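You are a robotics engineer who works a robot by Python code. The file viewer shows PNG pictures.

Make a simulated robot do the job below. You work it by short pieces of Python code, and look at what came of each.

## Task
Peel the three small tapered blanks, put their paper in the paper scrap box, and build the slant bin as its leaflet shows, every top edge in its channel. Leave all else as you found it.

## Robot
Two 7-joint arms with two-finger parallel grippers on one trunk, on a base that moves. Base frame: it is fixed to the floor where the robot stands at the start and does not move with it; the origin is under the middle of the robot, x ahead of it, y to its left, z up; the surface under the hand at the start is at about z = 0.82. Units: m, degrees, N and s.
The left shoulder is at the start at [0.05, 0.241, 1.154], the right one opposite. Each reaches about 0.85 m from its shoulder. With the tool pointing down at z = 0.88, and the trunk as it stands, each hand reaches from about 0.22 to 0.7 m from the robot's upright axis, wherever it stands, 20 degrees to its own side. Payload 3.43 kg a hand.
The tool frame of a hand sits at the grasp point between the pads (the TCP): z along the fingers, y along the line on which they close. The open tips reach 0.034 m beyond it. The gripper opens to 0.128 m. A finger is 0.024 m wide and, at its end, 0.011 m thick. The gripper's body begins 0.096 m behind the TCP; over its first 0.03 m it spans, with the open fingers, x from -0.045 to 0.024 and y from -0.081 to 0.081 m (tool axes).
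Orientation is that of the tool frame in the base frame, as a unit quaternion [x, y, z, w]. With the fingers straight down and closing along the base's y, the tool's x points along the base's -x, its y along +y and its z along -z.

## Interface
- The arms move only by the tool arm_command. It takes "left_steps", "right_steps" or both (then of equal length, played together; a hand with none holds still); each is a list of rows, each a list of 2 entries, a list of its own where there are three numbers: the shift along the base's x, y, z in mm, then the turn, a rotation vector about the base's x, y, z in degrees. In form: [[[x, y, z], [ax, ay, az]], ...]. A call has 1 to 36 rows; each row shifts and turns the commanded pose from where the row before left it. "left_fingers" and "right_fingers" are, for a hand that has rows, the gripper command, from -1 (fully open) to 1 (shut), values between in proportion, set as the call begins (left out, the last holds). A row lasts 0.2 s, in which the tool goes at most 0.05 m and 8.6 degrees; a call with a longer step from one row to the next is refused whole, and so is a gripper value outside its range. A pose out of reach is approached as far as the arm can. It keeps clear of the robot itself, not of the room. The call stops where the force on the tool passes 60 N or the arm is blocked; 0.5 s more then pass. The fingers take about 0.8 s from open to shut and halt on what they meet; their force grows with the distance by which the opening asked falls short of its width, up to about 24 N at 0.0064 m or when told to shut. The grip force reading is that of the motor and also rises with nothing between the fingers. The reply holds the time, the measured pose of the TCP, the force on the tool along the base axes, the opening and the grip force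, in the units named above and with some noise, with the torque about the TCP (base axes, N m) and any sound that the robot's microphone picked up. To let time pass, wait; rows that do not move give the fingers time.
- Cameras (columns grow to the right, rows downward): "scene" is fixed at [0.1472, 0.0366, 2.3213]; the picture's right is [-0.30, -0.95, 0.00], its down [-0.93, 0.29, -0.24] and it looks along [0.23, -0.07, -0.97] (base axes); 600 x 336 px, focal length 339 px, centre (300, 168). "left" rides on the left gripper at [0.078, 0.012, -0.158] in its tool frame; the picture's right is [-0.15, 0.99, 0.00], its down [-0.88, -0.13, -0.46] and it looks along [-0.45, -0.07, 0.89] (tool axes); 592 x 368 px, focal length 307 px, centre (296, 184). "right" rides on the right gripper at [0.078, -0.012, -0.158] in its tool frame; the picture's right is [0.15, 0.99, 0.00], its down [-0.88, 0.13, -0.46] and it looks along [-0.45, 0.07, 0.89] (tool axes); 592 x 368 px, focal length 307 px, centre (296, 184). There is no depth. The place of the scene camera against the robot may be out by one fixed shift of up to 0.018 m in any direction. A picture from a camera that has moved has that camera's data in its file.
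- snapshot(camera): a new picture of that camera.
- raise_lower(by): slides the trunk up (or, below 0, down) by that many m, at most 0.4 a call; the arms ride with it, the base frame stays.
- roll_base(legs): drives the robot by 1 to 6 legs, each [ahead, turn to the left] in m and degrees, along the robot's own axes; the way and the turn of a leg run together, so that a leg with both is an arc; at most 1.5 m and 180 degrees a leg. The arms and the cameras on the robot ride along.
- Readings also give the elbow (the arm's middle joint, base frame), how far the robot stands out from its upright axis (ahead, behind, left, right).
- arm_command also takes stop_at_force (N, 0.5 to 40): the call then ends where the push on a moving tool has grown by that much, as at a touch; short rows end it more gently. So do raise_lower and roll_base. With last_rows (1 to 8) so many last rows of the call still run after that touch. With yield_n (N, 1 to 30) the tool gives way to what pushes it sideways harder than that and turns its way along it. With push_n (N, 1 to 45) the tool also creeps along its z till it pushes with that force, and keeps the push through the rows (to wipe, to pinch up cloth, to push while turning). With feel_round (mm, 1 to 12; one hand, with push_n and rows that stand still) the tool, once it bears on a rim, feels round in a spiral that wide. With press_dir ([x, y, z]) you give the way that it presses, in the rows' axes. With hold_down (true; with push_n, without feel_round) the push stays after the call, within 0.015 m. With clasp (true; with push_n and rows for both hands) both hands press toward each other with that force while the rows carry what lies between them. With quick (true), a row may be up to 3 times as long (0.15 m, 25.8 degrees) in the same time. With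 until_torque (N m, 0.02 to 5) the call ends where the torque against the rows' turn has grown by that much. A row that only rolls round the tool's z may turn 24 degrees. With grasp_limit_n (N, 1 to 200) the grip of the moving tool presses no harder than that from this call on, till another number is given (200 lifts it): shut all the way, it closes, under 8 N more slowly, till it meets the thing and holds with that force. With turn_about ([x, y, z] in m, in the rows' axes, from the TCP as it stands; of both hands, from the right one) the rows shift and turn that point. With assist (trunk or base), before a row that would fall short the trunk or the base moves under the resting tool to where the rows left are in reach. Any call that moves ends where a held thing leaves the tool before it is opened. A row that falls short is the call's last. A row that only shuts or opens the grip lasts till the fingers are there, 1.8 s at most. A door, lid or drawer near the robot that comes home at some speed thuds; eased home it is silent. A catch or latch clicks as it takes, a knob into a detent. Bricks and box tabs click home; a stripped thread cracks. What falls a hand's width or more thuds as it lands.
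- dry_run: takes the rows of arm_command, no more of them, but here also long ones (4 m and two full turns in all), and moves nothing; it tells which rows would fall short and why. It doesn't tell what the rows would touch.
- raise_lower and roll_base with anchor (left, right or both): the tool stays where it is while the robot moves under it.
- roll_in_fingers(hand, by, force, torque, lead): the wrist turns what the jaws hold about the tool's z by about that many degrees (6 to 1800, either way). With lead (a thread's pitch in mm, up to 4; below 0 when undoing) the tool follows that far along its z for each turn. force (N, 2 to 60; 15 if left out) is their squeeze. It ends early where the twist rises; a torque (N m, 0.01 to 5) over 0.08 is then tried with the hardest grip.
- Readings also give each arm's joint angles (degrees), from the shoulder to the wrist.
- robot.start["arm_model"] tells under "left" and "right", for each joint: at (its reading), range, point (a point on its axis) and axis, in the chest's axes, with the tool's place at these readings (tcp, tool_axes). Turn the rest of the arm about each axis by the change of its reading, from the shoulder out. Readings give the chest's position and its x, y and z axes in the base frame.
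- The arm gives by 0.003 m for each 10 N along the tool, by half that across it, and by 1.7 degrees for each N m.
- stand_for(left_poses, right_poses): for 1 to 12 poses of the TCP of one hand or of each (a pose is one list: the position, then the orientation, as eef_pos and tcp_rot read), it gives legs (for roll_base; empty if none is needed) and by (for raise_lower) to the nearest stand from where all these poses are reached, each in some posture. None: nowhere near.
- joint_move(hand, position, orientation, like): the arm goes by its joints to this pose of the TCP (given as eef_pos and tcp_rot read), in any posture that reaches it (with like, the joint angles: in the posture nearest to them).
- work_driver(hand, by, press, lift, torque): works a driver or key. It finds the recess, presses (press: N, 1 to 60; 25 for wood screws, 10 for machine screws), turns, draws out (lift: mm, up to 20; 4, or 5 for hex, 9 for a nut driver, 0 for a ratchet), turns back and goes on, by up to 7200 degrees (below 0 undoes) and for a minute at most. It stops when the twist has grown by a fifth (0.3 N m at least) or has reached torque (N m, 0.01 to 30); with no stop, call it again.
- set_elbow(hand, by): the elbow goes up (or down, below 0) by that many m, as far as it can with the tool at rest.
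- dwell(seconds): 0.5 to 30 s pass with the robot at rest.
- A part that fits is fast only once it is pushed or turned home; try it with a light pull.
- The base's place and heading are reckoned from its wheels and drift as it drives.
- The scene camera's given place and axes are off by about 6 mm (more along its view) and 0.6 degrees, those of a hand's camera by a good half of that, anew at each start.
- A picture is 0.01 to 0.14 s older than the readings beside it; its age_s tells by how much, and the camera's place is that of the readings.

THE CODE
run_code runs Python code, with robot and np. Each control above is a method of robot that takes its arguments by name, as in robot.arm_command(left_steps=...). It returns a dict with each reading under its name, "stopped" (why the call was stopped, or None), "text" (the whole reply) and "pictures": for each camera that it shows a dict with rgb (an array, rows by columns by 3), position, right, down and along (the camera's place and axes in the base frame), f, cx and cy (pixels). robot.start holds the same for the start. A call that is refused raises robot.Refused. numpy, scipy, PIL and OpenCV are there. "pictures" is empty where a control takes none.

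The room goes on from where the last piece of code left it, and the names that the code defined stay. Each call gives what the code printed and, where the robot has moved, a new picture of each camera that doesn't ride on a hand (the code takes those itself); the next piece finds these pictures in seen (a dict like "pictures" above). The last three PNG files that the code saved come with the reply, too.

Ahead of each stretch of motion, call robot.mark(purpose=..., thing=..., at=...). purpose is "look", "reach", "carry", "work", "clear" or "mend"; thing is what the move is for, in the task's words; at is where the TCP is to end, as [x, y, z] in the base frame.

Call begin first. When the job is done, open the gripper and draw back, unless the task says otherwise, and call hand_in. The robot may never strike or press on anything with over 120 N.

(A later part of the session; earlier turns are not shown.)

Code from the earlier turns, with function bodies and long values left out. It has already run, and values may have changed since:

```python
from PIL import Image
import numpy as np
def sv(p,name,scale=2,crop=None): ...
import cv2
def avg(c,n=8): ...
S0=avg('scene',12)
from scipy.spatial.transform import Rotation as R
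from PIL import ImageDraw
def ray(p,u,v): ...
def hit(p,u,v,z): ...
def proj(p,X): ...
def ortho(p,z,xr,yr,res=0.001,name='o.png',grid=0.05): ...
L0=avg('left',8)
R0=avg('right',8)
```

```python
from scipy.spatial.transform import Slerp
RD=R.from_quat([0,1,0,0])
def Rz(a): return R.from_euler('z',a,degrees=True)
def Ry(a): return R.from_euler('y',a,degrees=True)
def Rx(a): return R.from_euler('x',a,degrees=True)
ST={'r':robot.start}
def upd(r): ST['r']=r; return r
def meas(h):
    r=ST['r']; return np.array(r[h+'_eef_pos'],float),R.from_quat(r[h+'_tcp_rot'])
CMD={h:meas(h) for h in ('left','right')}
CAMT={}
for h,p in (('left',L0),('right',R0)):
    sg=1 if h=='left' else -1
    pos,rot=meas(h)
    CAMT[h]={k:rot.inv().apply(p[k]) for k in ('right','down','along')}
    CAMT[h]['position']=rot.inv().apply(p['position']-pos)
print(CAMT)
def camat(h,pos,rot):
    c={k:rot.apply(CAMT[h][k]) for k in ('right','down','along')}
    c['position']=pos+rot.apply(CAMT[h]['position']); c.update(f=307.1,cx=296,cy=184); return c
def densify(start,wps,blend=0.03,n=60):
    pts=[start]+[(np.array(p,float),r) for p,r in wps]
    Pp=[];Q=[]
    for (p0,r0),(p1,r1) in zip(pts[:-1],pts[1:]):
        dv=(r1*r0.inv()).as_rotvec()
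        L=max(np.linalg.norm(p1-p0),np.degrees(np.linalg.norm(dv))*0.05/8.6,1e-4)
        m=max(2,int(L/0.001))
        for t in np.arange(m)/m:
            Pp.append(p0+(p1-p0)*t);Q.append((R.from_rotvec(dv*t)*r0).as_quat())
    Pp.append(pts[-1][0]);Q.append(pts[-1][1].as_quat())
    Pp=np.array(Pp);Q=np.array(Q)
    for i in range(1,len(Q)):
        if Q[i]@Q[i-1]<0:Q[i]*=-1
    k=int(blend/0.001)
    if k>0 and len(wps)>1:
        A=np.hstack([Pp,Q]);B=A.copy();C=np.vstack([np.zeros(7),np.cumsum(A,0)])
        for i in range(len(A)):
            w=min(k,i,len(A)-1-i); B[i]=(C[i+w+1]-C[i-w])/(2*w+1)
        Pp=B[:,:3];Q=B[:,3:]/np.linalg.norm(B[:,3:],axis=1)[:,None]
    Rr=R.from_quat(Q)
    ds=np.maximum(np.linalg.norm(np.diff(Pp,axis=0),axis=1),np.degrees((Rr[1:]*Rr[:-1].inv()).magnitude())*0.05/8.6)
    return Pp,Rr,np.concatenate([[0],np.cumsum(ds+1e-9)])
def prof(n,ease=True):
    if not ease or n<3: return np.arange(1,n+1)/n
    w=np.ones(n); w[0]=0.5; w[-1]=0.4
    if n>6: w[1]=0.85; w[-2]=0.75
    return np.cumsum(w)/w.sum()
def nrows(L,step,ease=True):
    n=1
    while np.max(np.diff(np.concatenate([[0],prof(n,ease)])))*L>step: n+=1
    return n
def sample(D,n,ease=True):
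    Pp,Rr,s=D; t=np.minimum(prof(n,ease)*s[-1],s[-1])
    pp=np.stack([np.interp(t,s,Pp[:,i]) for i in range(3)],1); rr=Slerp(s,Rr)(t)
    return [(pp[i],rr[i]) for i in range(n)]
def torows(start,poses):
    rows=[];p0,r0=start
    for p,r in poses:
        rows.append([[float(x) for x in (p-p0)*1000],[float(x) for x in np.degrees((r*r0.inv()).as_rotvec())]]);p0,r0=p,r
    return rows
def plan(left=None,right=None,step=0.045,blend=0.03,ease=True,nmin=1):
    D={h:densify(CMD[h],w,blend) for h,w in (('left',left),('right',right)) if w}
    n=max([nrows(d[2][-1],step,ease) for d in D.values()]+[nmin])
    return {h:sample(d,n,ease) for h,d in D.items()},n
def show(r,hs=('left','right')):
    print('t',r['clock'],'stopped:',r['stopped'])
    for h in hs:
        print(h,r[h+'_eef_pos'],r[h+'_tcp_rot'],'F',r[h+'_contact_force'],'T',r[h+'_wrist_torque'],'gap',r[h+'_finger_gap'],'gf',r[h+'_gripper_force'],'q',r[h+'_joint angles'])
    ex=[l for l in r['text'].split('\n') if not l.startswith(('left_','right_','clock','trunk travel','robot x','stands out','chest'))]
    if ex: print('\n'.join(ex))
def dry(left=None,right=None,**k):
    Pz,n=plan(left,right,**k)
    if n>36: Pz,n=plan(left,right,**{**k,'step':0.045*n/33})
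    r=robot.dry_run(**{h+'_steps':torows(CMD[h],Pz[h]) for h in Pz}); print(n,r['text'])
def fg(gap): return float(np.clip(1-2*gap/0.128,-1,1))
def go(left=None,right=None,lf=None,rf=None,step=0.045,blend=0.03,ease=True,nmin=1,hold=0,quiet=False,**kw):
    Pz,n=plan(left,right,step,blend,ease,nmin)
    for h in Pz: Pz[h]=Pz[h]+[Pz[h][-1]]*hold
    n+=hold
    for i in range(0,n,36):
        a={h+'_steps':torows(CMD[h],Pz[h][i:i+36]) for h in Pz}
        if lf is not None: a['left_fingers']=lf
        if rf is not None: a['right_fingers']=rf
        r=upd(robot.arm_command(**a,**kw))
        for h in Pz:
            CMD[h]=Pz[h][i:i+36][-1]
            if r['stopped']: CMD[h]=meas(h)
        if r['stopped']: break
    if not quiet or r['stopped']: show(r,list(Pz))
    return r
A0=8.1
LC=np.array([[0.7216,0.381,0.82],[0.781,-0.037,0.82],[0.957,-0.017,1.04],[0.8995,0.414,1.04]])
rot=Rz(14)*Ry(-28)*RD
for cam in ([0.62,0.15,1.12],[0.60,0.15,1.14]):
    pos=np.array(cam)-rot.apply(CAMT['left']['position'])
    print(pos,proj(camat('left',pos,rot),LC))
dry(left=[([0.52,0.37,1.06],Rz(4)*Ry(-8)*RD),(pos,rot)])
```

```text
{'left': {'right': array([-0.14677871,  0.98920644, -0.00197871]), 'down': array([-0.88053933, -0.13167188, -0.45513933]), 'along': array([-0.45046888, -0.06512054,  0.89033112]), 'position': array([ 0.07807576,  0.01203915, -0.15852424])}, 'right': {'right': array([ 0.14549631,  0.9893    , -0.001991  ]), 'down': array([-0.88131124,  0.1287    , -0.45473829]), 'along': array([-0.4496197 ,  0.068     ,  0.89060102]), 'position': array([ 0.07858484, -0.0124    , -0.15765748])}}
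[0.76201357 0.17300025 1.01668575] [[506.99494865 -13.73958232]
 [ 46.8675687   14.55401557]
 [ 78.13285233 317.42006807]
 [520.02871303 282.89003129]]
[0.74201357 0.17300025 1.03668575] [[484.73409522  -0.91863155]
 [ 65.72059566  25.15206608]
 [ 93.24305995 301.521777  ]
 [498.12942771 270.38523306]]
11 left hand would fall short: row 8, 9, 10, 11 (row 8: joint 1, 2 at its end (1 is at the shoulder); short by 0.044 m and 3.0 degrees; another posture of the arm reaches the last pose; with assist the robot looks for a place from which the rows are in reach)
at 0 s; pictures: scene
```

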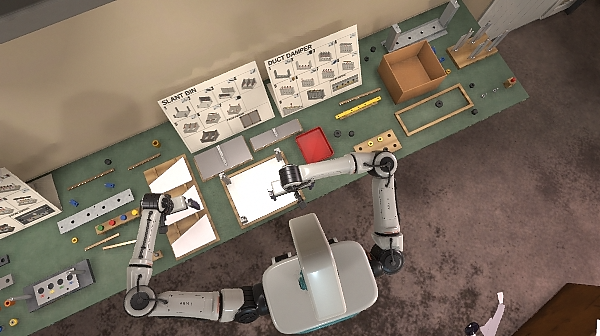

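```python
from scipy.optimize import least_squares
AM=robot.start['arm_model']
def _rot(a,t):
    K=np.array([[0,-a[2],a[1]],[a[2],0,-a[0]],[-a[1],a[0],0]]); return np.eye(3)+np.sin(t)*K+(1-np.cos(t))*K@K
AMn={h:dict(at=np.array(AM[h]['at']),pt=np.array(AM[h]['point']),ax=np.array(AM[h]['axis'])/np.linalg.norm(AM[h]['axis'],axis=1)[:,None],tcp=np.array(AM[h]['tcp']),R0=R.from_matrix(np.array(AM[h]['tool_axes']).T).as_matrix(),rg=np.array(AM[h]['range'])) for h in AM}
def chest():
    r=ST['r']; return np.array(r['chest position']),np.array(r['chest axes']).T
def fk(h,q,ch=None,full=False):
    m=AMn[h]; c,Rc=ch if ch is not None else chest()
    Rm=np.array(Rc,float); t=np.array(c,float); pts=[];axs=[]
    for i in range(7):
        pts.append(Rm@m['pt'][i]+t); axs.append(Rm@m['ax'][i])
        Ri=_rot(m['ax'][i],np.radians(q[i]-m['at'][i]))
        t=t+Rm@(m['pt'][i]-Ri@m['pt'][i]); Rm=Rm@Ri
    p=Rm@m['tcp']+t; Rt=Rm@m['R0']
    if full: return p,Rt,np.array(pts),np.array(axs)
    return p,Rt
def ik(h,pos,rot,q0,ch=None,it=60,center=0.0,margin=2):
    m=AMn[h]; q=np.array(q0,float); lo=m['rg'][:,0]+margin; hi=m['rg'][:,1]-margin; Rt=rot.as_matrix(); q=np.clip(q,lo,hi)
    mid=(lo+hi)/2; half=(hi-lo)/2
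    for k in range(it):
        p,Rm,pts,axs=fk(h,q,ch,True)
        e=np.concatenate([pos-p,0.3*R.from_matrix(Rt@Rm.T).as_rotvec()])
        if np.linalg.norm(e)<2e-4 and (center==0 or k>it*0.6): break
        J=np.vstack([np.cross(axs,p-pts).T,0.3*axs.T])
        act=np.ones(7)
        for _ in range(3):
            Ja=J*act; Jp=Ja.T@np.linalg.inv(Ja@Ja.T+1e-4*np.eye(6))
            dq=np.degrees(Jp@e)
            if center and k<it*0.6:
                g=-center*((q-mid)/half)**5*10*act; dq=dq+(np.eye(7)-Jp@Ja)@g*act
            bad=((q<=lo+1e-6)&(dq<0))|((q>=hi-1e-6)&(dq>0))
            if not (bad&(act>0)).any(): break
            act[bad]=0
        s=max(1,np.abs(dq).max()/15); q=np.clip(q+dq/s,lo,hi)
    p,Rm,pts,axs=fk(h,q,ch,True)
    err=np.linalg.norm(np.concatenate([pos-p,0.3*R.from_matrix(Rt@Rm.T).as_rotvec()]))
    return q,err,pts
def marg(h,q):
    rg=AMn[h]['rg']; return np.min(np.minimum(q-rg[:,0],rg[:,1]-q))
def iks(h,pos,rot,n=30,ch=None,seed=0):
    rs=np.random.RandomState(seed); rg=AMn[h]['rg']; out=[]
    for i in range(n):
        q,e,pts=ik(h,np.array(pos,float),rot,rs.uniform(rg[:,0],rg[:,1]),ch,80,center=1.0)
        if e<1e-3 and all(np.abs(q-o[0]).max()>25 for o in out): out.append((q,pts[3]))
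    return sorted(out,key=lambda o:-marg(h,o[0]))
np.set_printoptions(precision=4,suppress=True,linewidth=170)
for h in AM:
    print(h,fk(h,robot.start[h+'_joint angles'])[0], fk(h,np.zeros(7),full=True))
for q,e in iks('left',pos,rot): print(q.round(0),e,marg('left',q))
rotr=Rz(8)*Ry(-28)*RD
posr=np.array([0.60,0.11,1.14])-rotr.apply(CAMT['right']['position'])
print(posr,proj(camat('right',posr,rotr),LC))
dry(right=[(posr,rotr)])
for q,e in iks('right',posr,rotr): print(q.round(0),e,marg('right',q))
```

```text
left [0.4445 0.4342 0.9782] (array([0.0493, 0.2411, 0.3074]), array([[-1.,  0., -0.],
       [ 0.,  1., -0.],
       [ 0., -0., -1.]]), array([[0.0494, 0.1768, 1.1534],
       [0.0494, 0.2412, 1.1534],
       [0.0494, 0.2412, 1.0604],
       [0.0694, 0.2411, 0.8434],
       [0.0493, 0.2412, 0.7473],
       [0.0493, 0.2412, 0.5434],
       [0.0493, 0.2411, 0.4884]]), array([[ 0.    , -1.    ,  0.    ],
       [ 1.    ,  0.    ,  0.    ],
       [-0.    ,  0.0001,  1.    ],
       [-0.0001, -1.    ,  0.    ],
       [ 0.    ,  0.    ,  1.    ],
       [-0.0001, -1.    , -0.    ],
       [ 0.    ,  0.    ,  1.    ]]))
right [ 0.3717 -0.0114  1.074 ] (array([ 0.0495, -0.241 ,  0.3075]), array([[-1.    , -0.    , -0.    ],
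       [-0.    ,  1.    ,  0.0001],
       [ 0.    ,  0.0001, -1.    ]]), array([[ 0.0494, -0.1767,  1.1534],
       [ 0.0494, -0.2411,  1.1534],
       [ 0.0494, -0.2411,  1.0604],
       [ 0.0694, -0.241 ,  0.8434],
       [ 0.0494, -0.241 ,  0.7474],
       [ 0.0494, -0.241 ,  0.5435],
       [ 0.0494, -0.241 ,  0.4885]]), array([[ 0.    , -1.    ,  0.    ],
       [-1.    ,  0.    ,  0.    ],
       [-0.    ,  0.0001, -1.    ],
       [ 0.    , -1.    , -0.    ],
       [-0.0001,  0.    , -1.    ],
       [ 0.    , -1.    , -0.0001],
       [-0.    ,  0.0001, -1.    ]]))
[ 100.    6.  -93.   30. -101.   75. -140.] [0.3556 0.2513 1.2047] 27.897343595091286
[ 91.   3. -55.  30.  43. -84.  35.] [0.3597 0.2407 1.1676] 25.959925481363612
[ 84. -10.   2.  30. -13. -88.  20.] [0.3554 0.1888 1.1416] 13.182590839922847
[  87.  -19.   39.   30.  131.   83. -168.] [0.3476 0.1542 1.1552] 4.181377578855546
[0.7403 0.1422 1.0377] [[528.2071  54.4614]
 [124.9181 -12.5324]
 [ 93.6935 266.2559]
 [487.7303 309.1614]]
11 right hand would fall short: row 7, 8, 9, 10, 11 (row 7: the arm would meet the robot's body; short by 0.004 m and 0.0 degrees; no clear posture reaches the last pose from here; it does with the base 0.2 m ahead and 0.0 to the left; with assist the robot looks for a place from which the rows are in reach)
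at 0 s; pictures: scene
```

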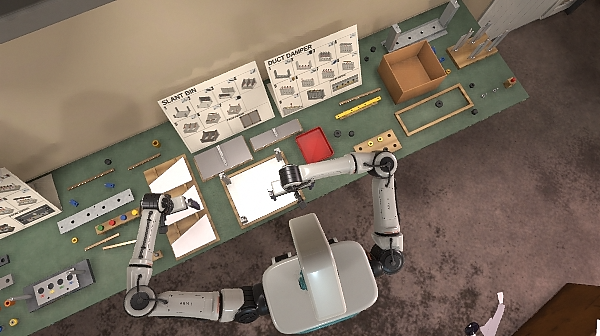

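```python
def jpath(h,q0,q1,n=11):
    for t in np.linspace(0,1,n):
        p,Rm,pts,_=fk(h,np.array(q0)*(1-t)+np.array(q1)*t,full=True); print(round(t,2),p.round(3),'z',Rm[:,2].round(2),'elb',pts[3].round(3))
q0=robot.start['left_joint angles']
rot=Rz(8)*Ry(-28)*RD
pos=np.array([0.585,0.18,1.15])-rot.apply(CAMT['left']['position'])
print(pos,proj(camat('left',pos,rot),LC))
for qq in ([91,3,-55,30,43,-84,35],[100,10,-85,30,80,-84,35]):
    q1,e,pts=ik('left',pos,rot,qq); print(q1,e)
    jpath('left',q0,q1)
# what the present posture allows
for cy,yaw in ((0.25,-3),(0.30,-12),(0.35,-20)):
  for cx in (0.55,0.58):
    rt=Rz(yaw)*Ry(-30)*RD; ps=np.array([cx,cy,1.15])-rt.apply(CAMT['left']['position'])
    print(cx,cy,ps,proj(camat('left',ps,rt),LC).round(0).tolist())
    dry(left=[([0.52,0.39,1.05],Rz(0)*Ry(-8)*RD),(ps,rt)])
```

```text
[0.7286 0.188  1.0467] [[469.5357 -14.1421]
 [ 77.0289  52.91  ]
 [117.2034 300.0456]
 [501.9916 257.6509]]
[ 87.7249  10.3805 -53.752   42.966   45.4129 -88.0212  31.4168] 0.00016462820612111136
0.0 [0.444 0.434 0.978] z [-0.  0. -1.] elb [0.158 0.511 1.263]
0.1 [0.437 0.524 0.989] z [ 0.12  0.   -0.99] elb [0.109 0.535 1.234]
0.2 [0.421 0.587 0.969] z [ 0.2  -0.02 -0.98] elb [0.077 0.549 1.187]
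0.3 [0.415 0.613 0.925] z [ 0.24 -0.07 -0.97] elb [0.069 0.55  1.131]
0.4 [0.432 0.603 0.874] z [ 0.26 -0.14 -0.96] elb [0.086 0.54  1.077]
0.5 [0.473 0.56  0.832] z [ 0.26 -0.21 -0.94] elb [0.125 0.518 1.035]
0.6 [0.53  0.494 0.814] z [ 0.25 -0.26 -0.93] elb [0.18  0.486 1.013]
0.7 [0.594 0.415 0.828] z [ 0.24 -0.26 -0.93] elb [0.24  0.444 1.016]
0.8 [0.653 0.333 0.873] z [ 0.26 -0.21 -0.94] elb [0.296 0.395 1.043]
0.9 [0.7   0.256 0.948] z [ 0.33 -0.09 -0.94] elb [0.337 0.34  1.091]
1.0 [0.729 0.188 1.047] z [ 0.47  0.07 -0.88] elb [0.357 0.281 1.153]
[ 99.1508  14.2792 -87.3418  42.8427  75.6526 -77.3652  37.4018] 4.0552481615157925e-06
0.0 [0.444 0.434 0.978] z [-0.  0. -1.] elb [0.158 0.511 1.263]
0.1 [0.43  0.519 0.979] z [ 0.1  -0.03 -0.99] elb [0.108 0.535 1.236]
0.2 [0.413 0.57  0.95 ] z [ 0.17 -0.1  -0.98] elb [0.076 0.549 1.19 ]
0.3 [0.411 0.581 0.9  ] z [ 0.21 -0.19 -0.96] elb [0.07  0.551 1.135]
0.4 [0.433 0.555 0.847] z [ 0.23 -0.29 -0.93] elb [0.09  0.541 1.084]
0.5 [0.477 0.498 0.811] z [ 0.22 -0.37 -0.9 ] elb [0.133 0.521 1.046]
0.6 [0.533 0.425 0.8  ] z [ 0.19 -0.41 -0.89] elb [0.19  0.49  1.031]
0.7 [0.591 0.348 0.82 ] z [ 0.17 -0.39 -0.9 ] elb [0.25  0.451 1.042]
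0.8 [0.645 0.28  0.867] z [ 0.2  -0.29 -0.93] elb [0.303 0.404 1.079]
0.9 [0.692 0.226 0.942] z [ 0.3  -0.14 -0.95] elb [0.339 0.353 1.135]
1.0 [0.729 0.188 1.047] z [ 0.46  0.07 -0.88] elb [0.351 0.298 1.203]
0.55 0.25 [0.696  0.2303 1.0518] [[430.0, -21.0], [94.0, 102.0], [154.0, 303.0], [494.0, 245.0]]
10 left hand would fall short: row 9, 10 (row 9: joint 1, 2 at its end (1 is at the shoulder); short by 0.012 m and 1.0 degrees; another posture of the arm reaches the last pose; with assist the robot looks for a place from which the rows are in reach)
0.58 0.25 [0.726  0.2303 1.0518] [[436.0, -56.0], [76.0, 84.0], [141.0, 298.0], [505.0, 234.0]]
10 left hand would fall short: row 8, 9, 10 (row 8: joint 1, 2 at its end (1 is at the shoulder); short by 0.016 m and 1.0 degrees; another posture of the arm reaches the last pose; with assist the robot looks for a place from which the rows are in reach)
0.55 0.3 [0.6912 0.2577 1.0518] [[407.0, -32.0], [113.0, 129.0], [181.0, 308.0], [505.0, 237.0]]
9 every row is in reach
0.58 0.3 [0.7212 0.2577 1.0518] [[406.0, -67.0], [95.0, 115.0], [168.0, 304.0], [512.0, 226.0]]
10 left hand would fall short: row 9, 10 (row 9: joint 1, 2 at its end (1 is at the shoulder); short by 0.022 m and 2.0 degrees; another posture of the arm reaches the last pose; with assist the robot looks for a place from which the rows are in reach)
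0.55 0.35 [0.6839 0.2885 1.0518] [[379.0, -27.0], [132.0, 152.0], [205.0, 312.0], [506.0, 233.0]]
9 every row is in reach
0.58 0.35 [0.7139 0.2885 1.0518] [[371.0, -60.0], [115.0, 142.0], [192.0, 309.0], [508.0, 222.0]]
9 left hand would fall short: row 9 (row 9: joint 1, 2 at its end (1 is at the shoulder); short by 0.013 m and 2.0 degrees; another posture of the arm reaches the last pose; with assist the robot looks for a place from which the rows are in reach)
at 0 s; pictures: scene
```

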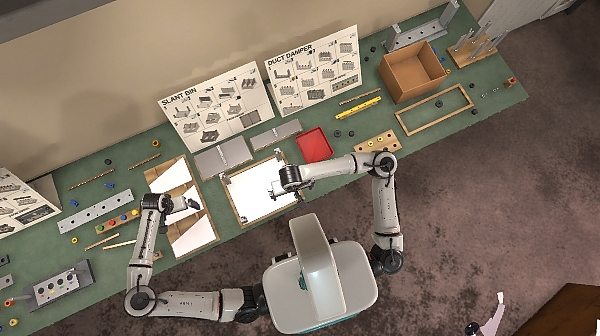

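```python
def jm(h,pos,rot,like=None):
    a=dict(hand=h,position=[float(x) for x in pos],orientation=[float(x) for x in rot.as_quat()])
    if like is not None: a['like']=[float(x) for x in like]
    r=upd(robot.joint_move(**a)); CMD[h]=(np.array(pos,float),rot) if not r['stopped'] else meas(h)
    show(r,[h]); return r
def mark(purpose,thing,at): robot.mark(purpose=purpose,thing=thing,at=[float(x) for x in at])
rot1=Rz(8)*Ry(-25)*RD; pos1=np.array([0.67,0.21,1.075])
q1,e,pts=ik('left',pos1,rot1,[90,15,-60,50,50,-85,30]); print(q1,e)
mark('look','slant bin leaflet',pos1)
go(left=[([0.47,0.43,1.075],Ry(-5)*RD)])
jm('left',pos1,rot1,q1)
L1=avg('left',6); sv(L1,'l.png',2.5)
```

```text
[ 88.2023  21.7493 -56.9886  63.0895  54.9546 -98.8028  38.9279] 0.00010923776065129842
t 1.4 stopped: None
left [0.4701, 0.4296, 1.0759] [-0.001, 0.999, 0.0, 0.045] F [0.2, -0.4, 0.0] T [0.0, -0.04, 0.01] gap 0.128 gf 0.1 q [-31.6, 122.4, 36.2, 87.7, 115.5, -86.2, 16.5]
left joints allow a turn about the tool's z of: [190.0, -170.0]
t 7.0 stopped: None
left [0.6702, 0.2099, 1.0746] [-0.066, 0.974, 0.016, 0.216] F [0.7, -0.3, 0.2] T [0.02, 0.01, -0.03] gap 0.128 gf 0.1 q [87.8, 21.9, -56.7, 63.5, 54.7, -98.9, 38.8]
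at 7 s; pictures: scene, l.png
```

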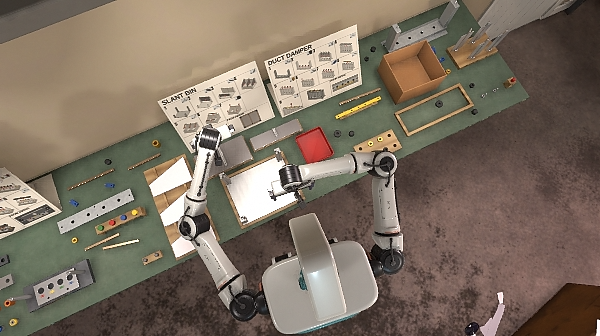

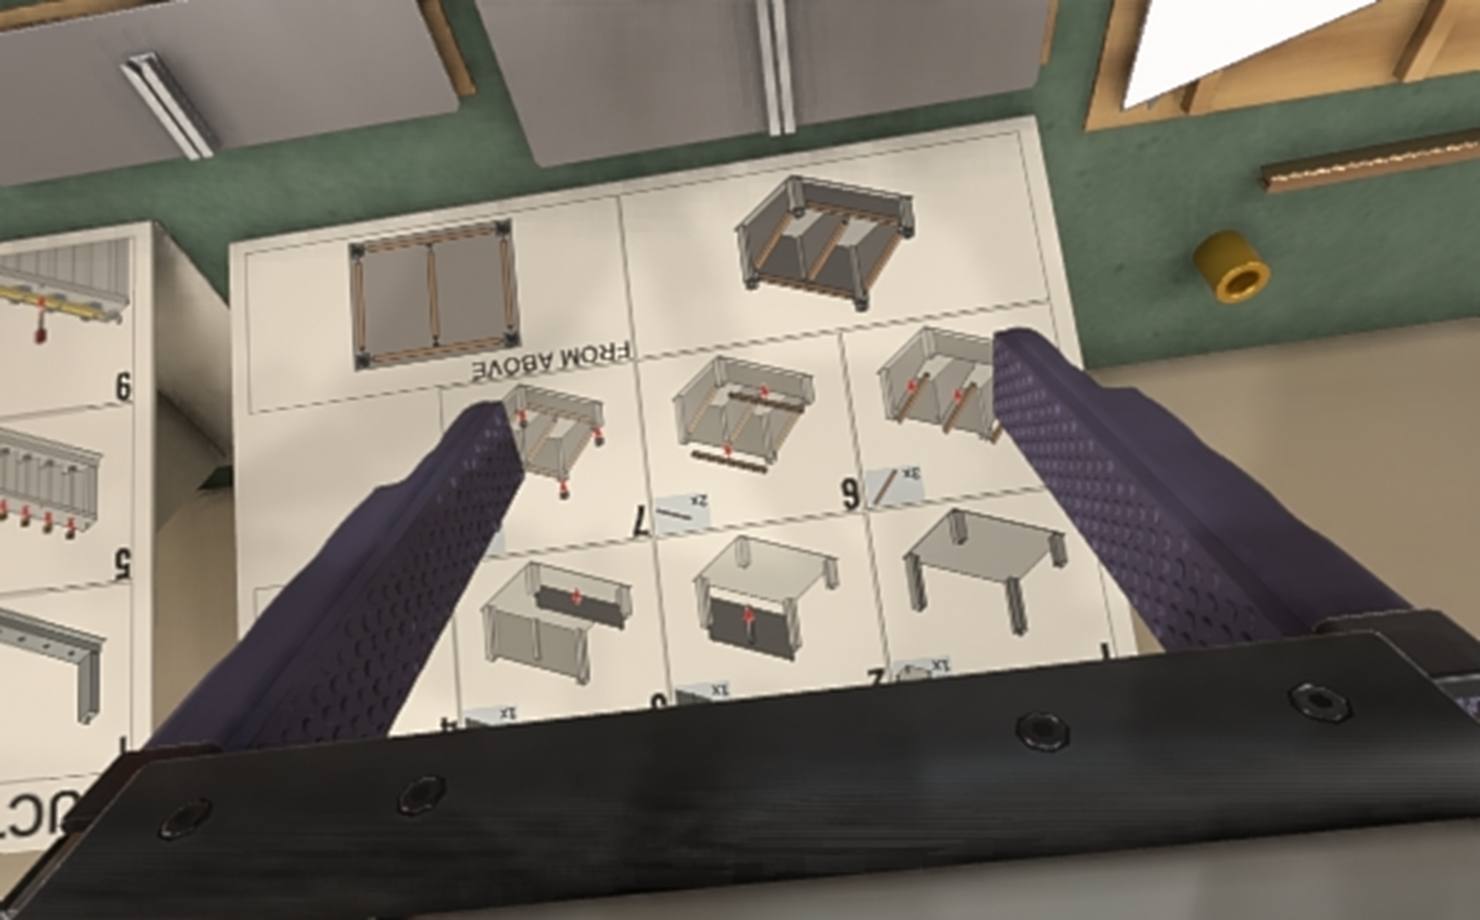

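```python
def sv(p,name,scale=2,crop=None,rot=0):
    im=Image.fromarray(p['rgb'])
    if crop: im=im.crop(crop)
    im=im.resize((int(im.width*scale),int(im.height*scale)),Image.LANCZOS)
    if rot: im=im.rotate(rot,expand=True)
    im.save(name)
sv(L1,'l.png',5,(120,50,440,300),180)
sv(L1,'l2.png',3,(0,0,592,130),180)
S1=avg('scene',10)
ortho(S1,0.82,(0.2,0.9),(0.2,1.1),0.0006,'o.png',0.1);
```

```text
at 7 s; pictures: l.png, l2.png, o.png
```

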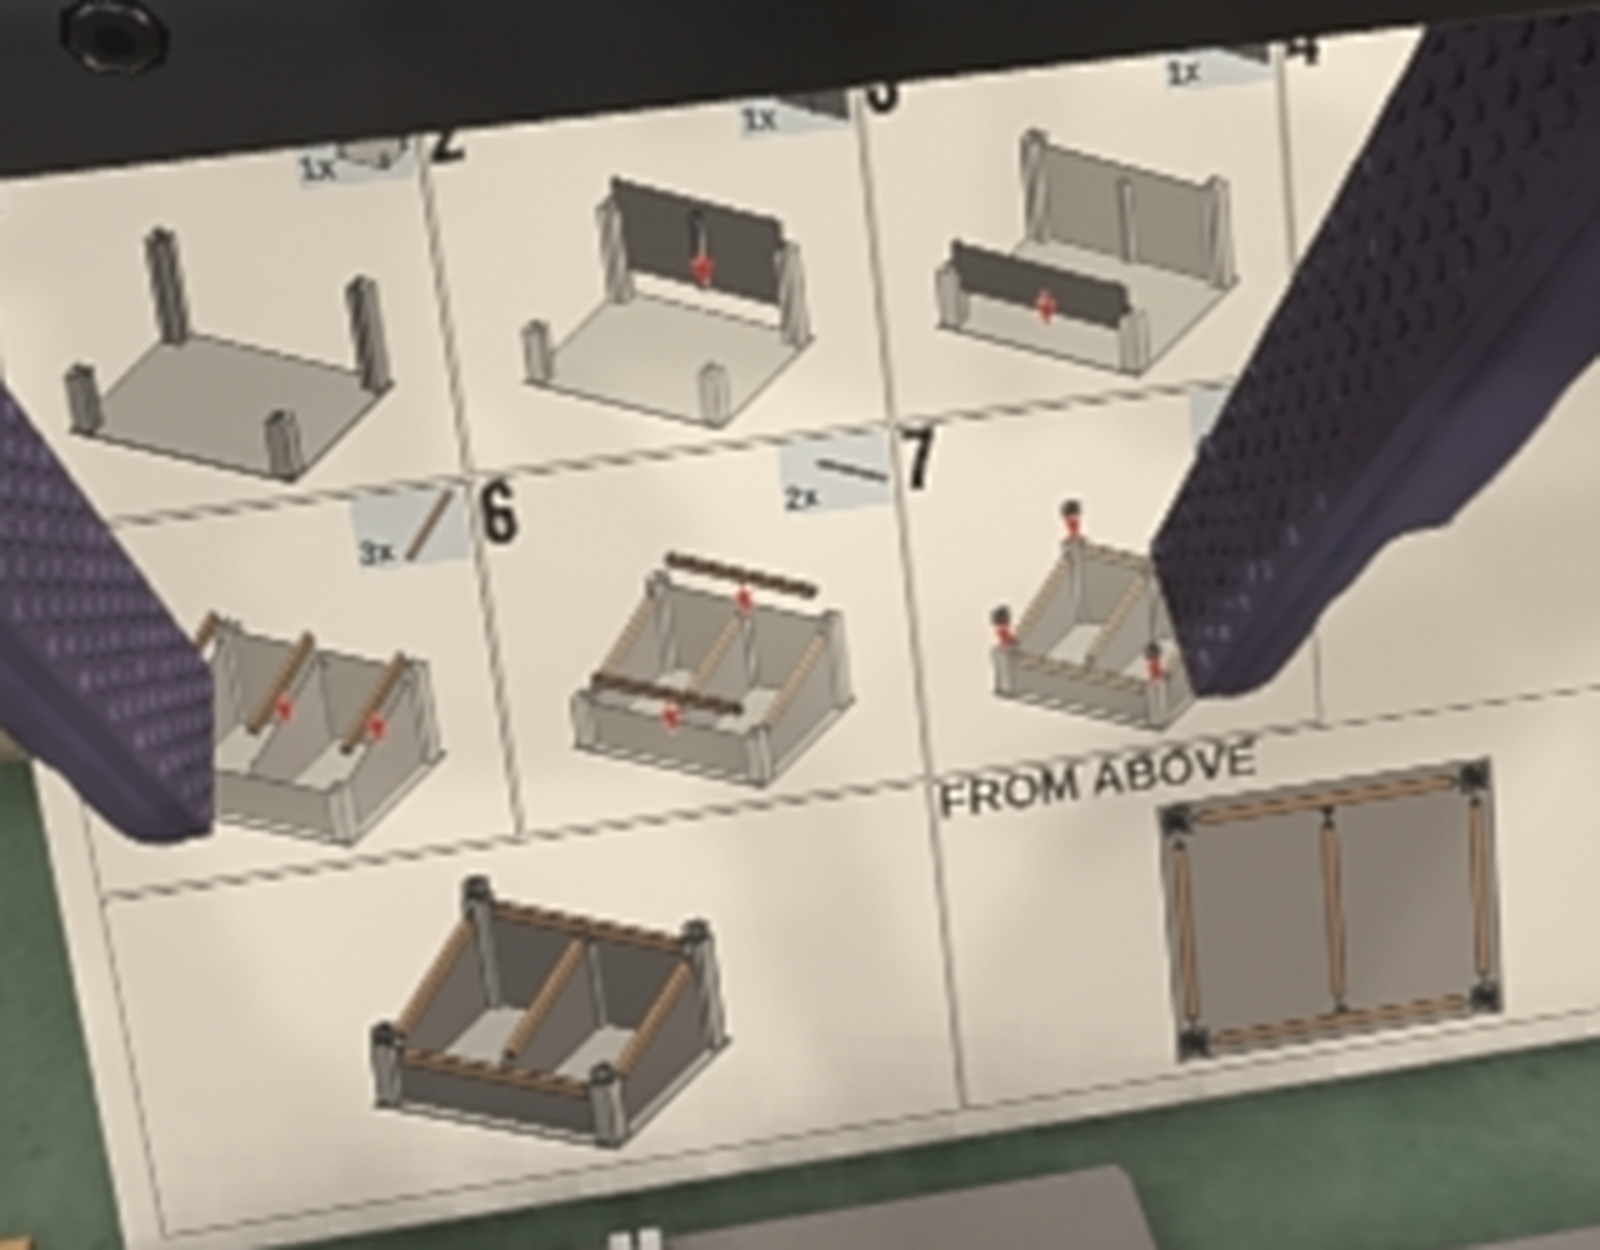

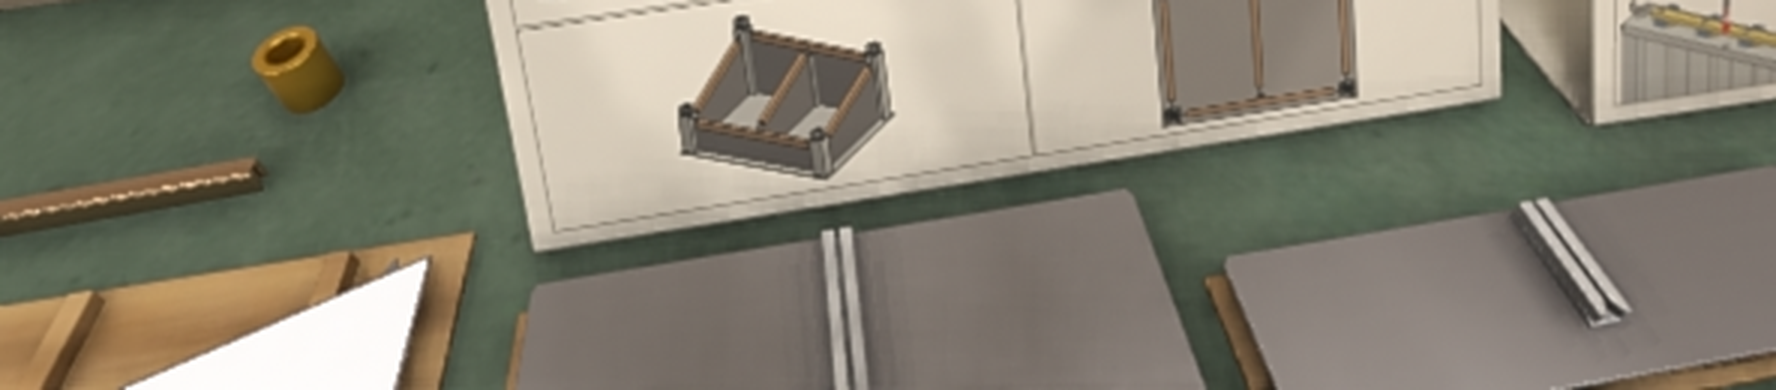

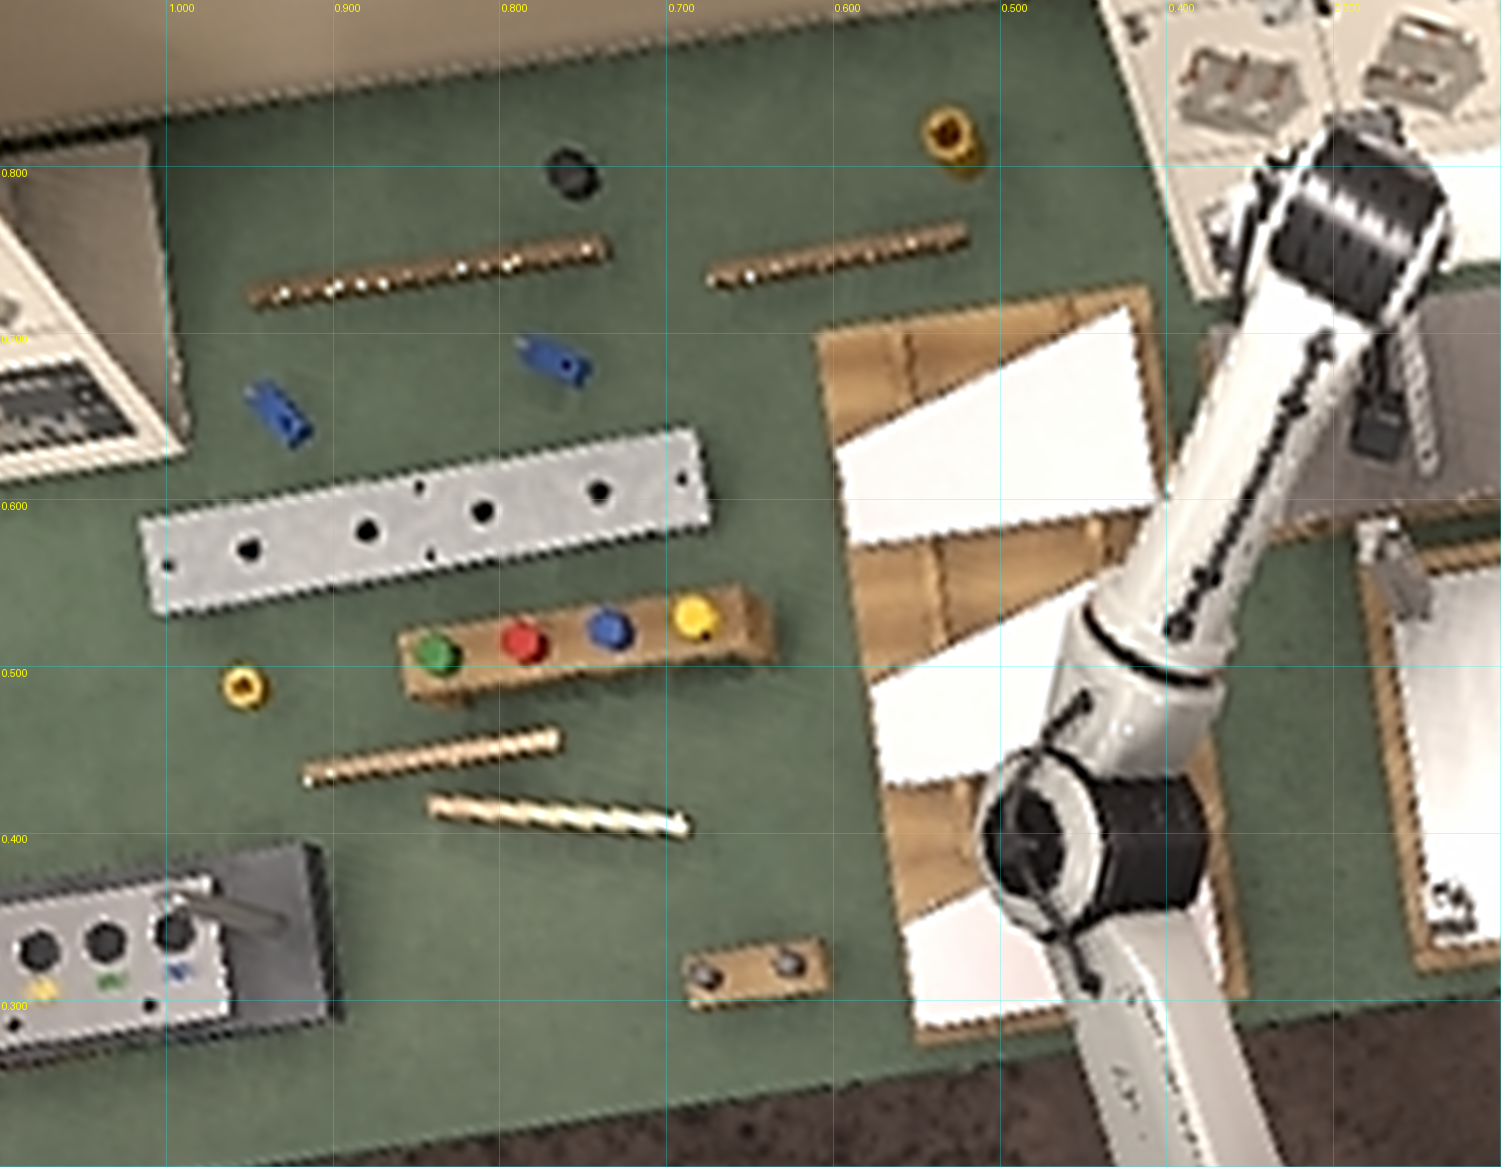

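```python
def hitplane(p,u,v,P0,n):
    d=ray(p,u,v); return p['position']+d*((P0-p['position'])@n)/(d@n)
nL=np.cross(LC[1]-LC[0],LC[3]-LC[0]); nL/=np.linalg.norm(nL); print(nL)
K=np.array([hitplane(S0,150+a/9,52+b/9,LC[0],nL) for a,b in [(890,285),(930,175),(795,410),(760,520),(370,680),(860,110)]]); print(K)
rot2=Rz(2)*Ry(-46)*RD
pos2=np.array([0.625,0.135,1.08])-rot2.apply(CAMT['left']['position'])
print(pos2,(pos2+rot2.apply([0,0,0.034])-LC[0])@nL,proj(camat('left',pos2,rot2),K))
dry(left=[(pos2,rot2)])
```

```text
[-0.7649 -0.1087  0.6349]
[[0.898  0.036  0.9735]
 [0.9299 0.0025 1.0062]
 [0.8638 0.0983 0.9429]
 [0.8296 0.1319 0.9075]
 [0.8033 0.3361 0.9107]
 [0.9533 0.0257 1.0383]]
[0.7936 0.1288 1.026 ] 0.06936956516526777 [[200.7061 173.2652]
 [180.5265 216.9617]
 [255.8006 119.2911]
 [286.0069  53.8687]
 [573.6268  -8.239 ]
 [210.8626 247.8559]]
5 every row is in reach
at 7 s; pictures: scene
```

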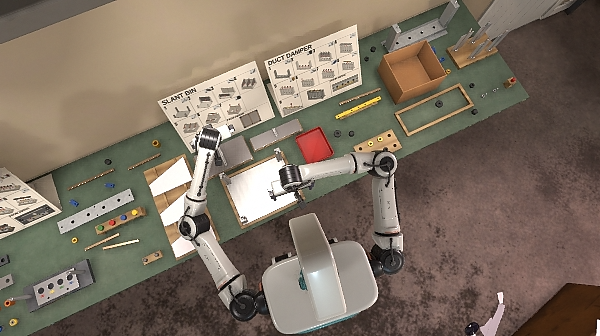

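```python
rot2=Rz(-10)*Ry(-46)*RD
pos2=np.array([0.625,0.155,1.08])-rot2.apply(CAMT['left']['position'])
print(pos2,(pos2+rot2.apply([0,0.07,0.034])-LC[0])@nL,proj(camat('left',pos2,rot2),K))
mark('look','slant bin leaflet',pos2)
go(left=[(pos2,rot2)])
L2=avg('left',6); sv(L2,'l.png',2.7,None,180); sv(L2,'l2.png',5,(170,0,450,290),180)
```

```text
[0.7886 0.1139 1.026 ] 0.05882425427571766 [[245.4649 174.4617]
 [231.5709 216.1819]
 [291.2877 118.4542]
 [314.5714  50.2628]
 [655.913  -76.692 ]
 [261.1576 244.2219]]
t 8.5 stopped: None
left [0.7876, 0.1144, 1.0276] [0.081, 0.917, -0.034, 0.39] F [-1.1, -0.3, 0.4] T [0.0, -0.02, -0.02] gap 0.128 gf 0.1 q [81.9, 9.0, -58.2, 44.6, 45.8, -61.4, 21.8]
left joints allow a turn about the tool's z of: [200.0, -180.0]
at 8 s; pictures: scene, l.png, l2.png
```

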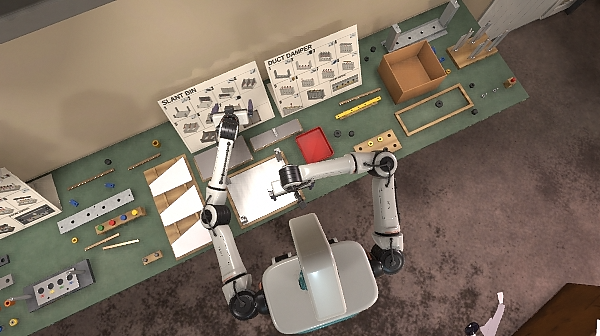

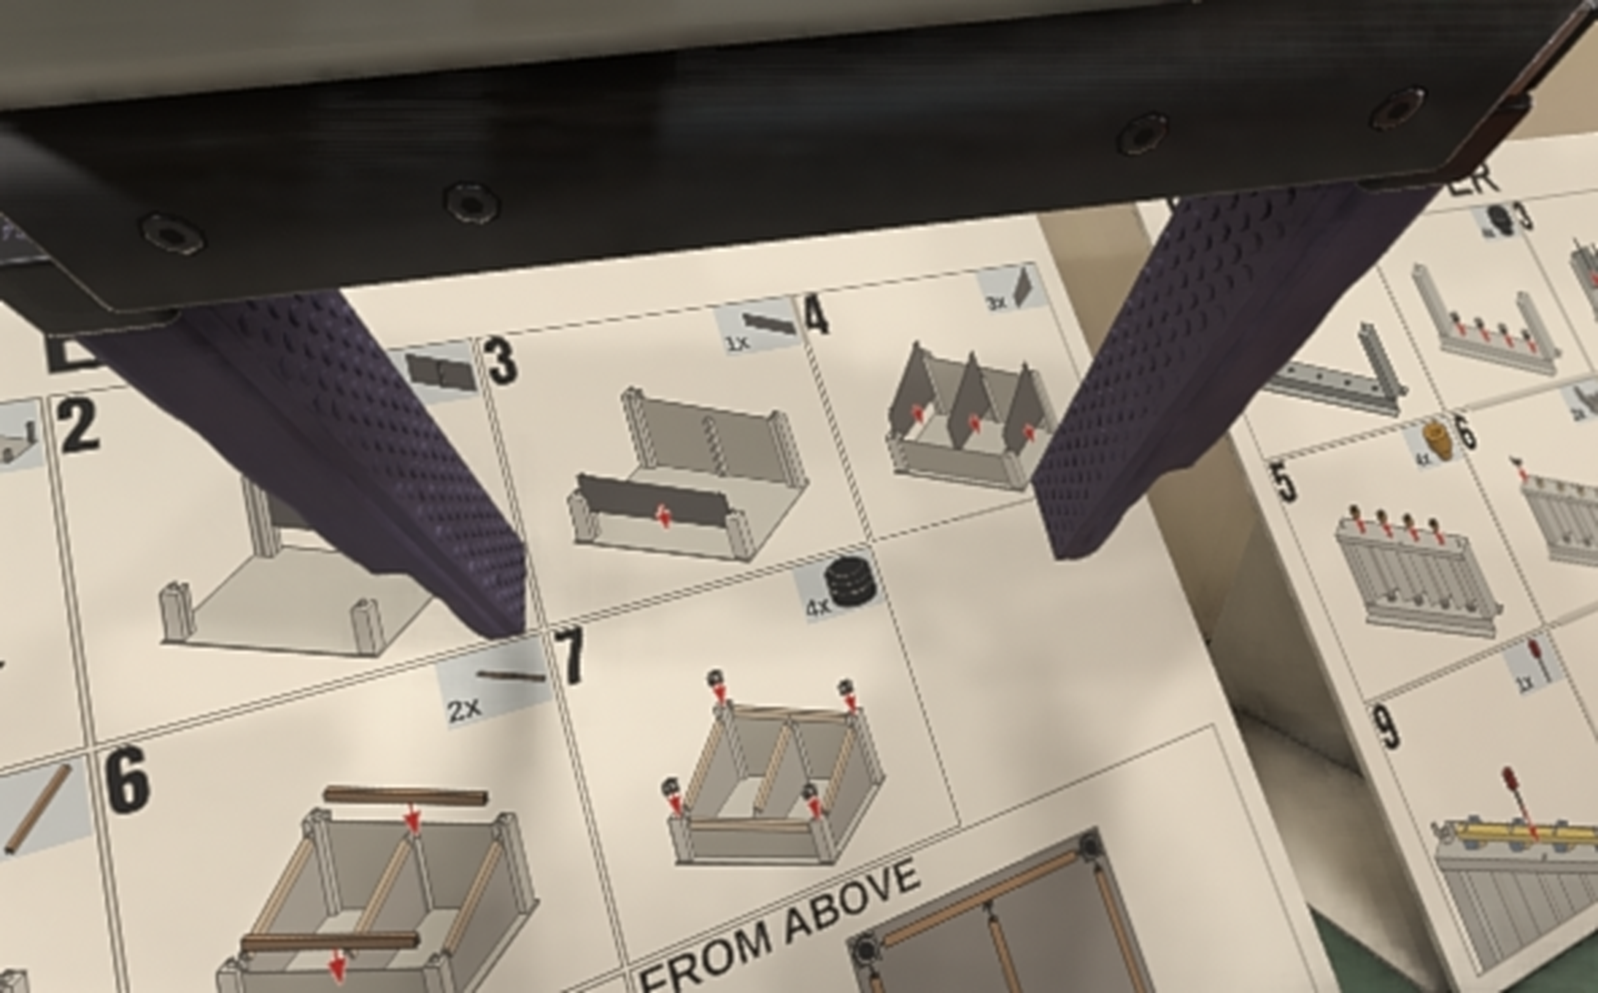

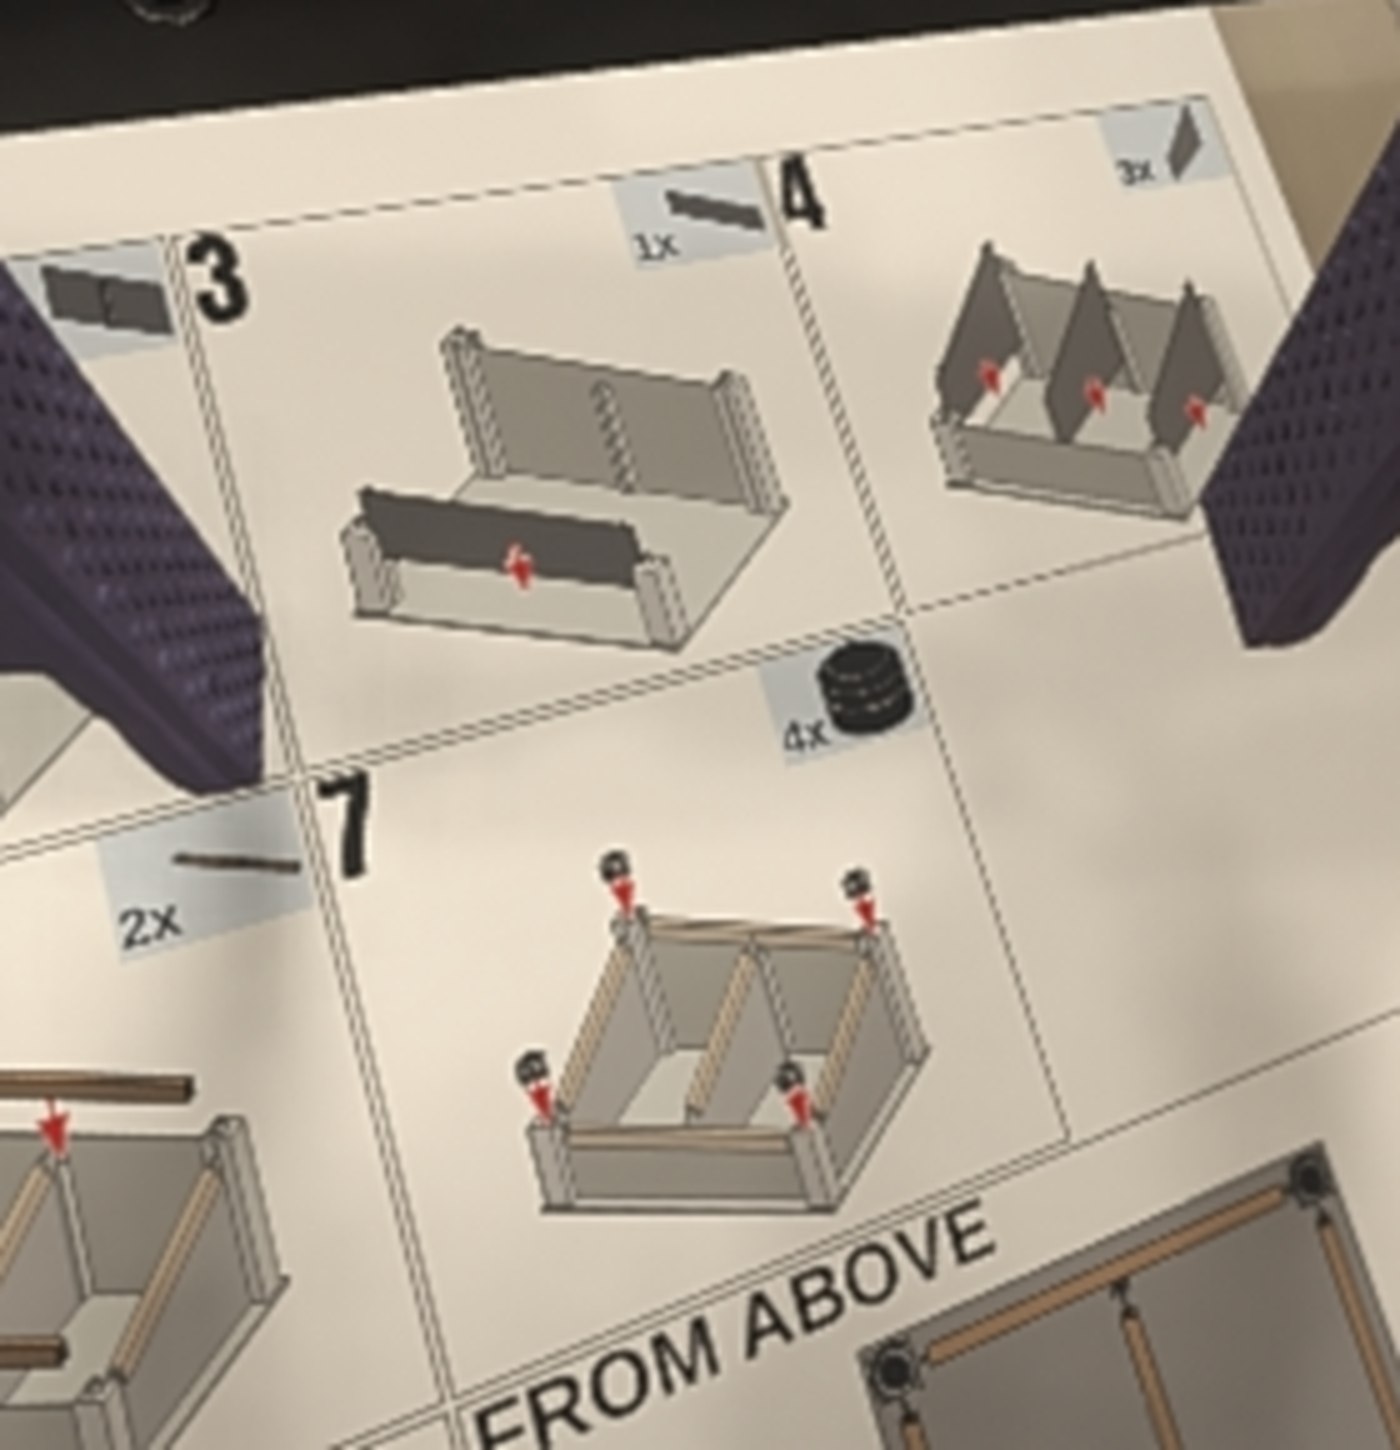

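```python
def tiles(items,name,size=520,cols=3):
    W=Image.new('RGB',(size*min(cols,len(items)),size*((len(items)+cols-1)//cols)))
    for i,(p,u,v,h) in enumerate(items):
        im=Image.fromarray(p['rgb']).crop((int(u-h),int(v-h),int(u-h)+2*h,int(v-h)+2*h)).resize((size,size),Image.BICUBIC)
        W.paste(im,((i%cols)*size,(i//cols)*size))
    W.save(name)
R0=avg('right',10)
tiles([(L0,410,95,22),(L0,248,138,22),(L0,240,112,22),(L0,385,18,22),(L0,428,218,22),(L0,288,240,22),(R0,560,170,22),(R0,528,245,22),(L1,455,35,22)],'t.png')
S2=avg('scene',10)
ortho(S2,0.82,(0.25,0.8),(0.25,0.7),0.0004,'o.png',0.05);
ortho(S2,0.82,(0.35,1.2),(-1.5,-0.2),0.0008,'o2.png',0.1);
```

```text
at 8 s; pictures: t.png, o.png, o2.png
```

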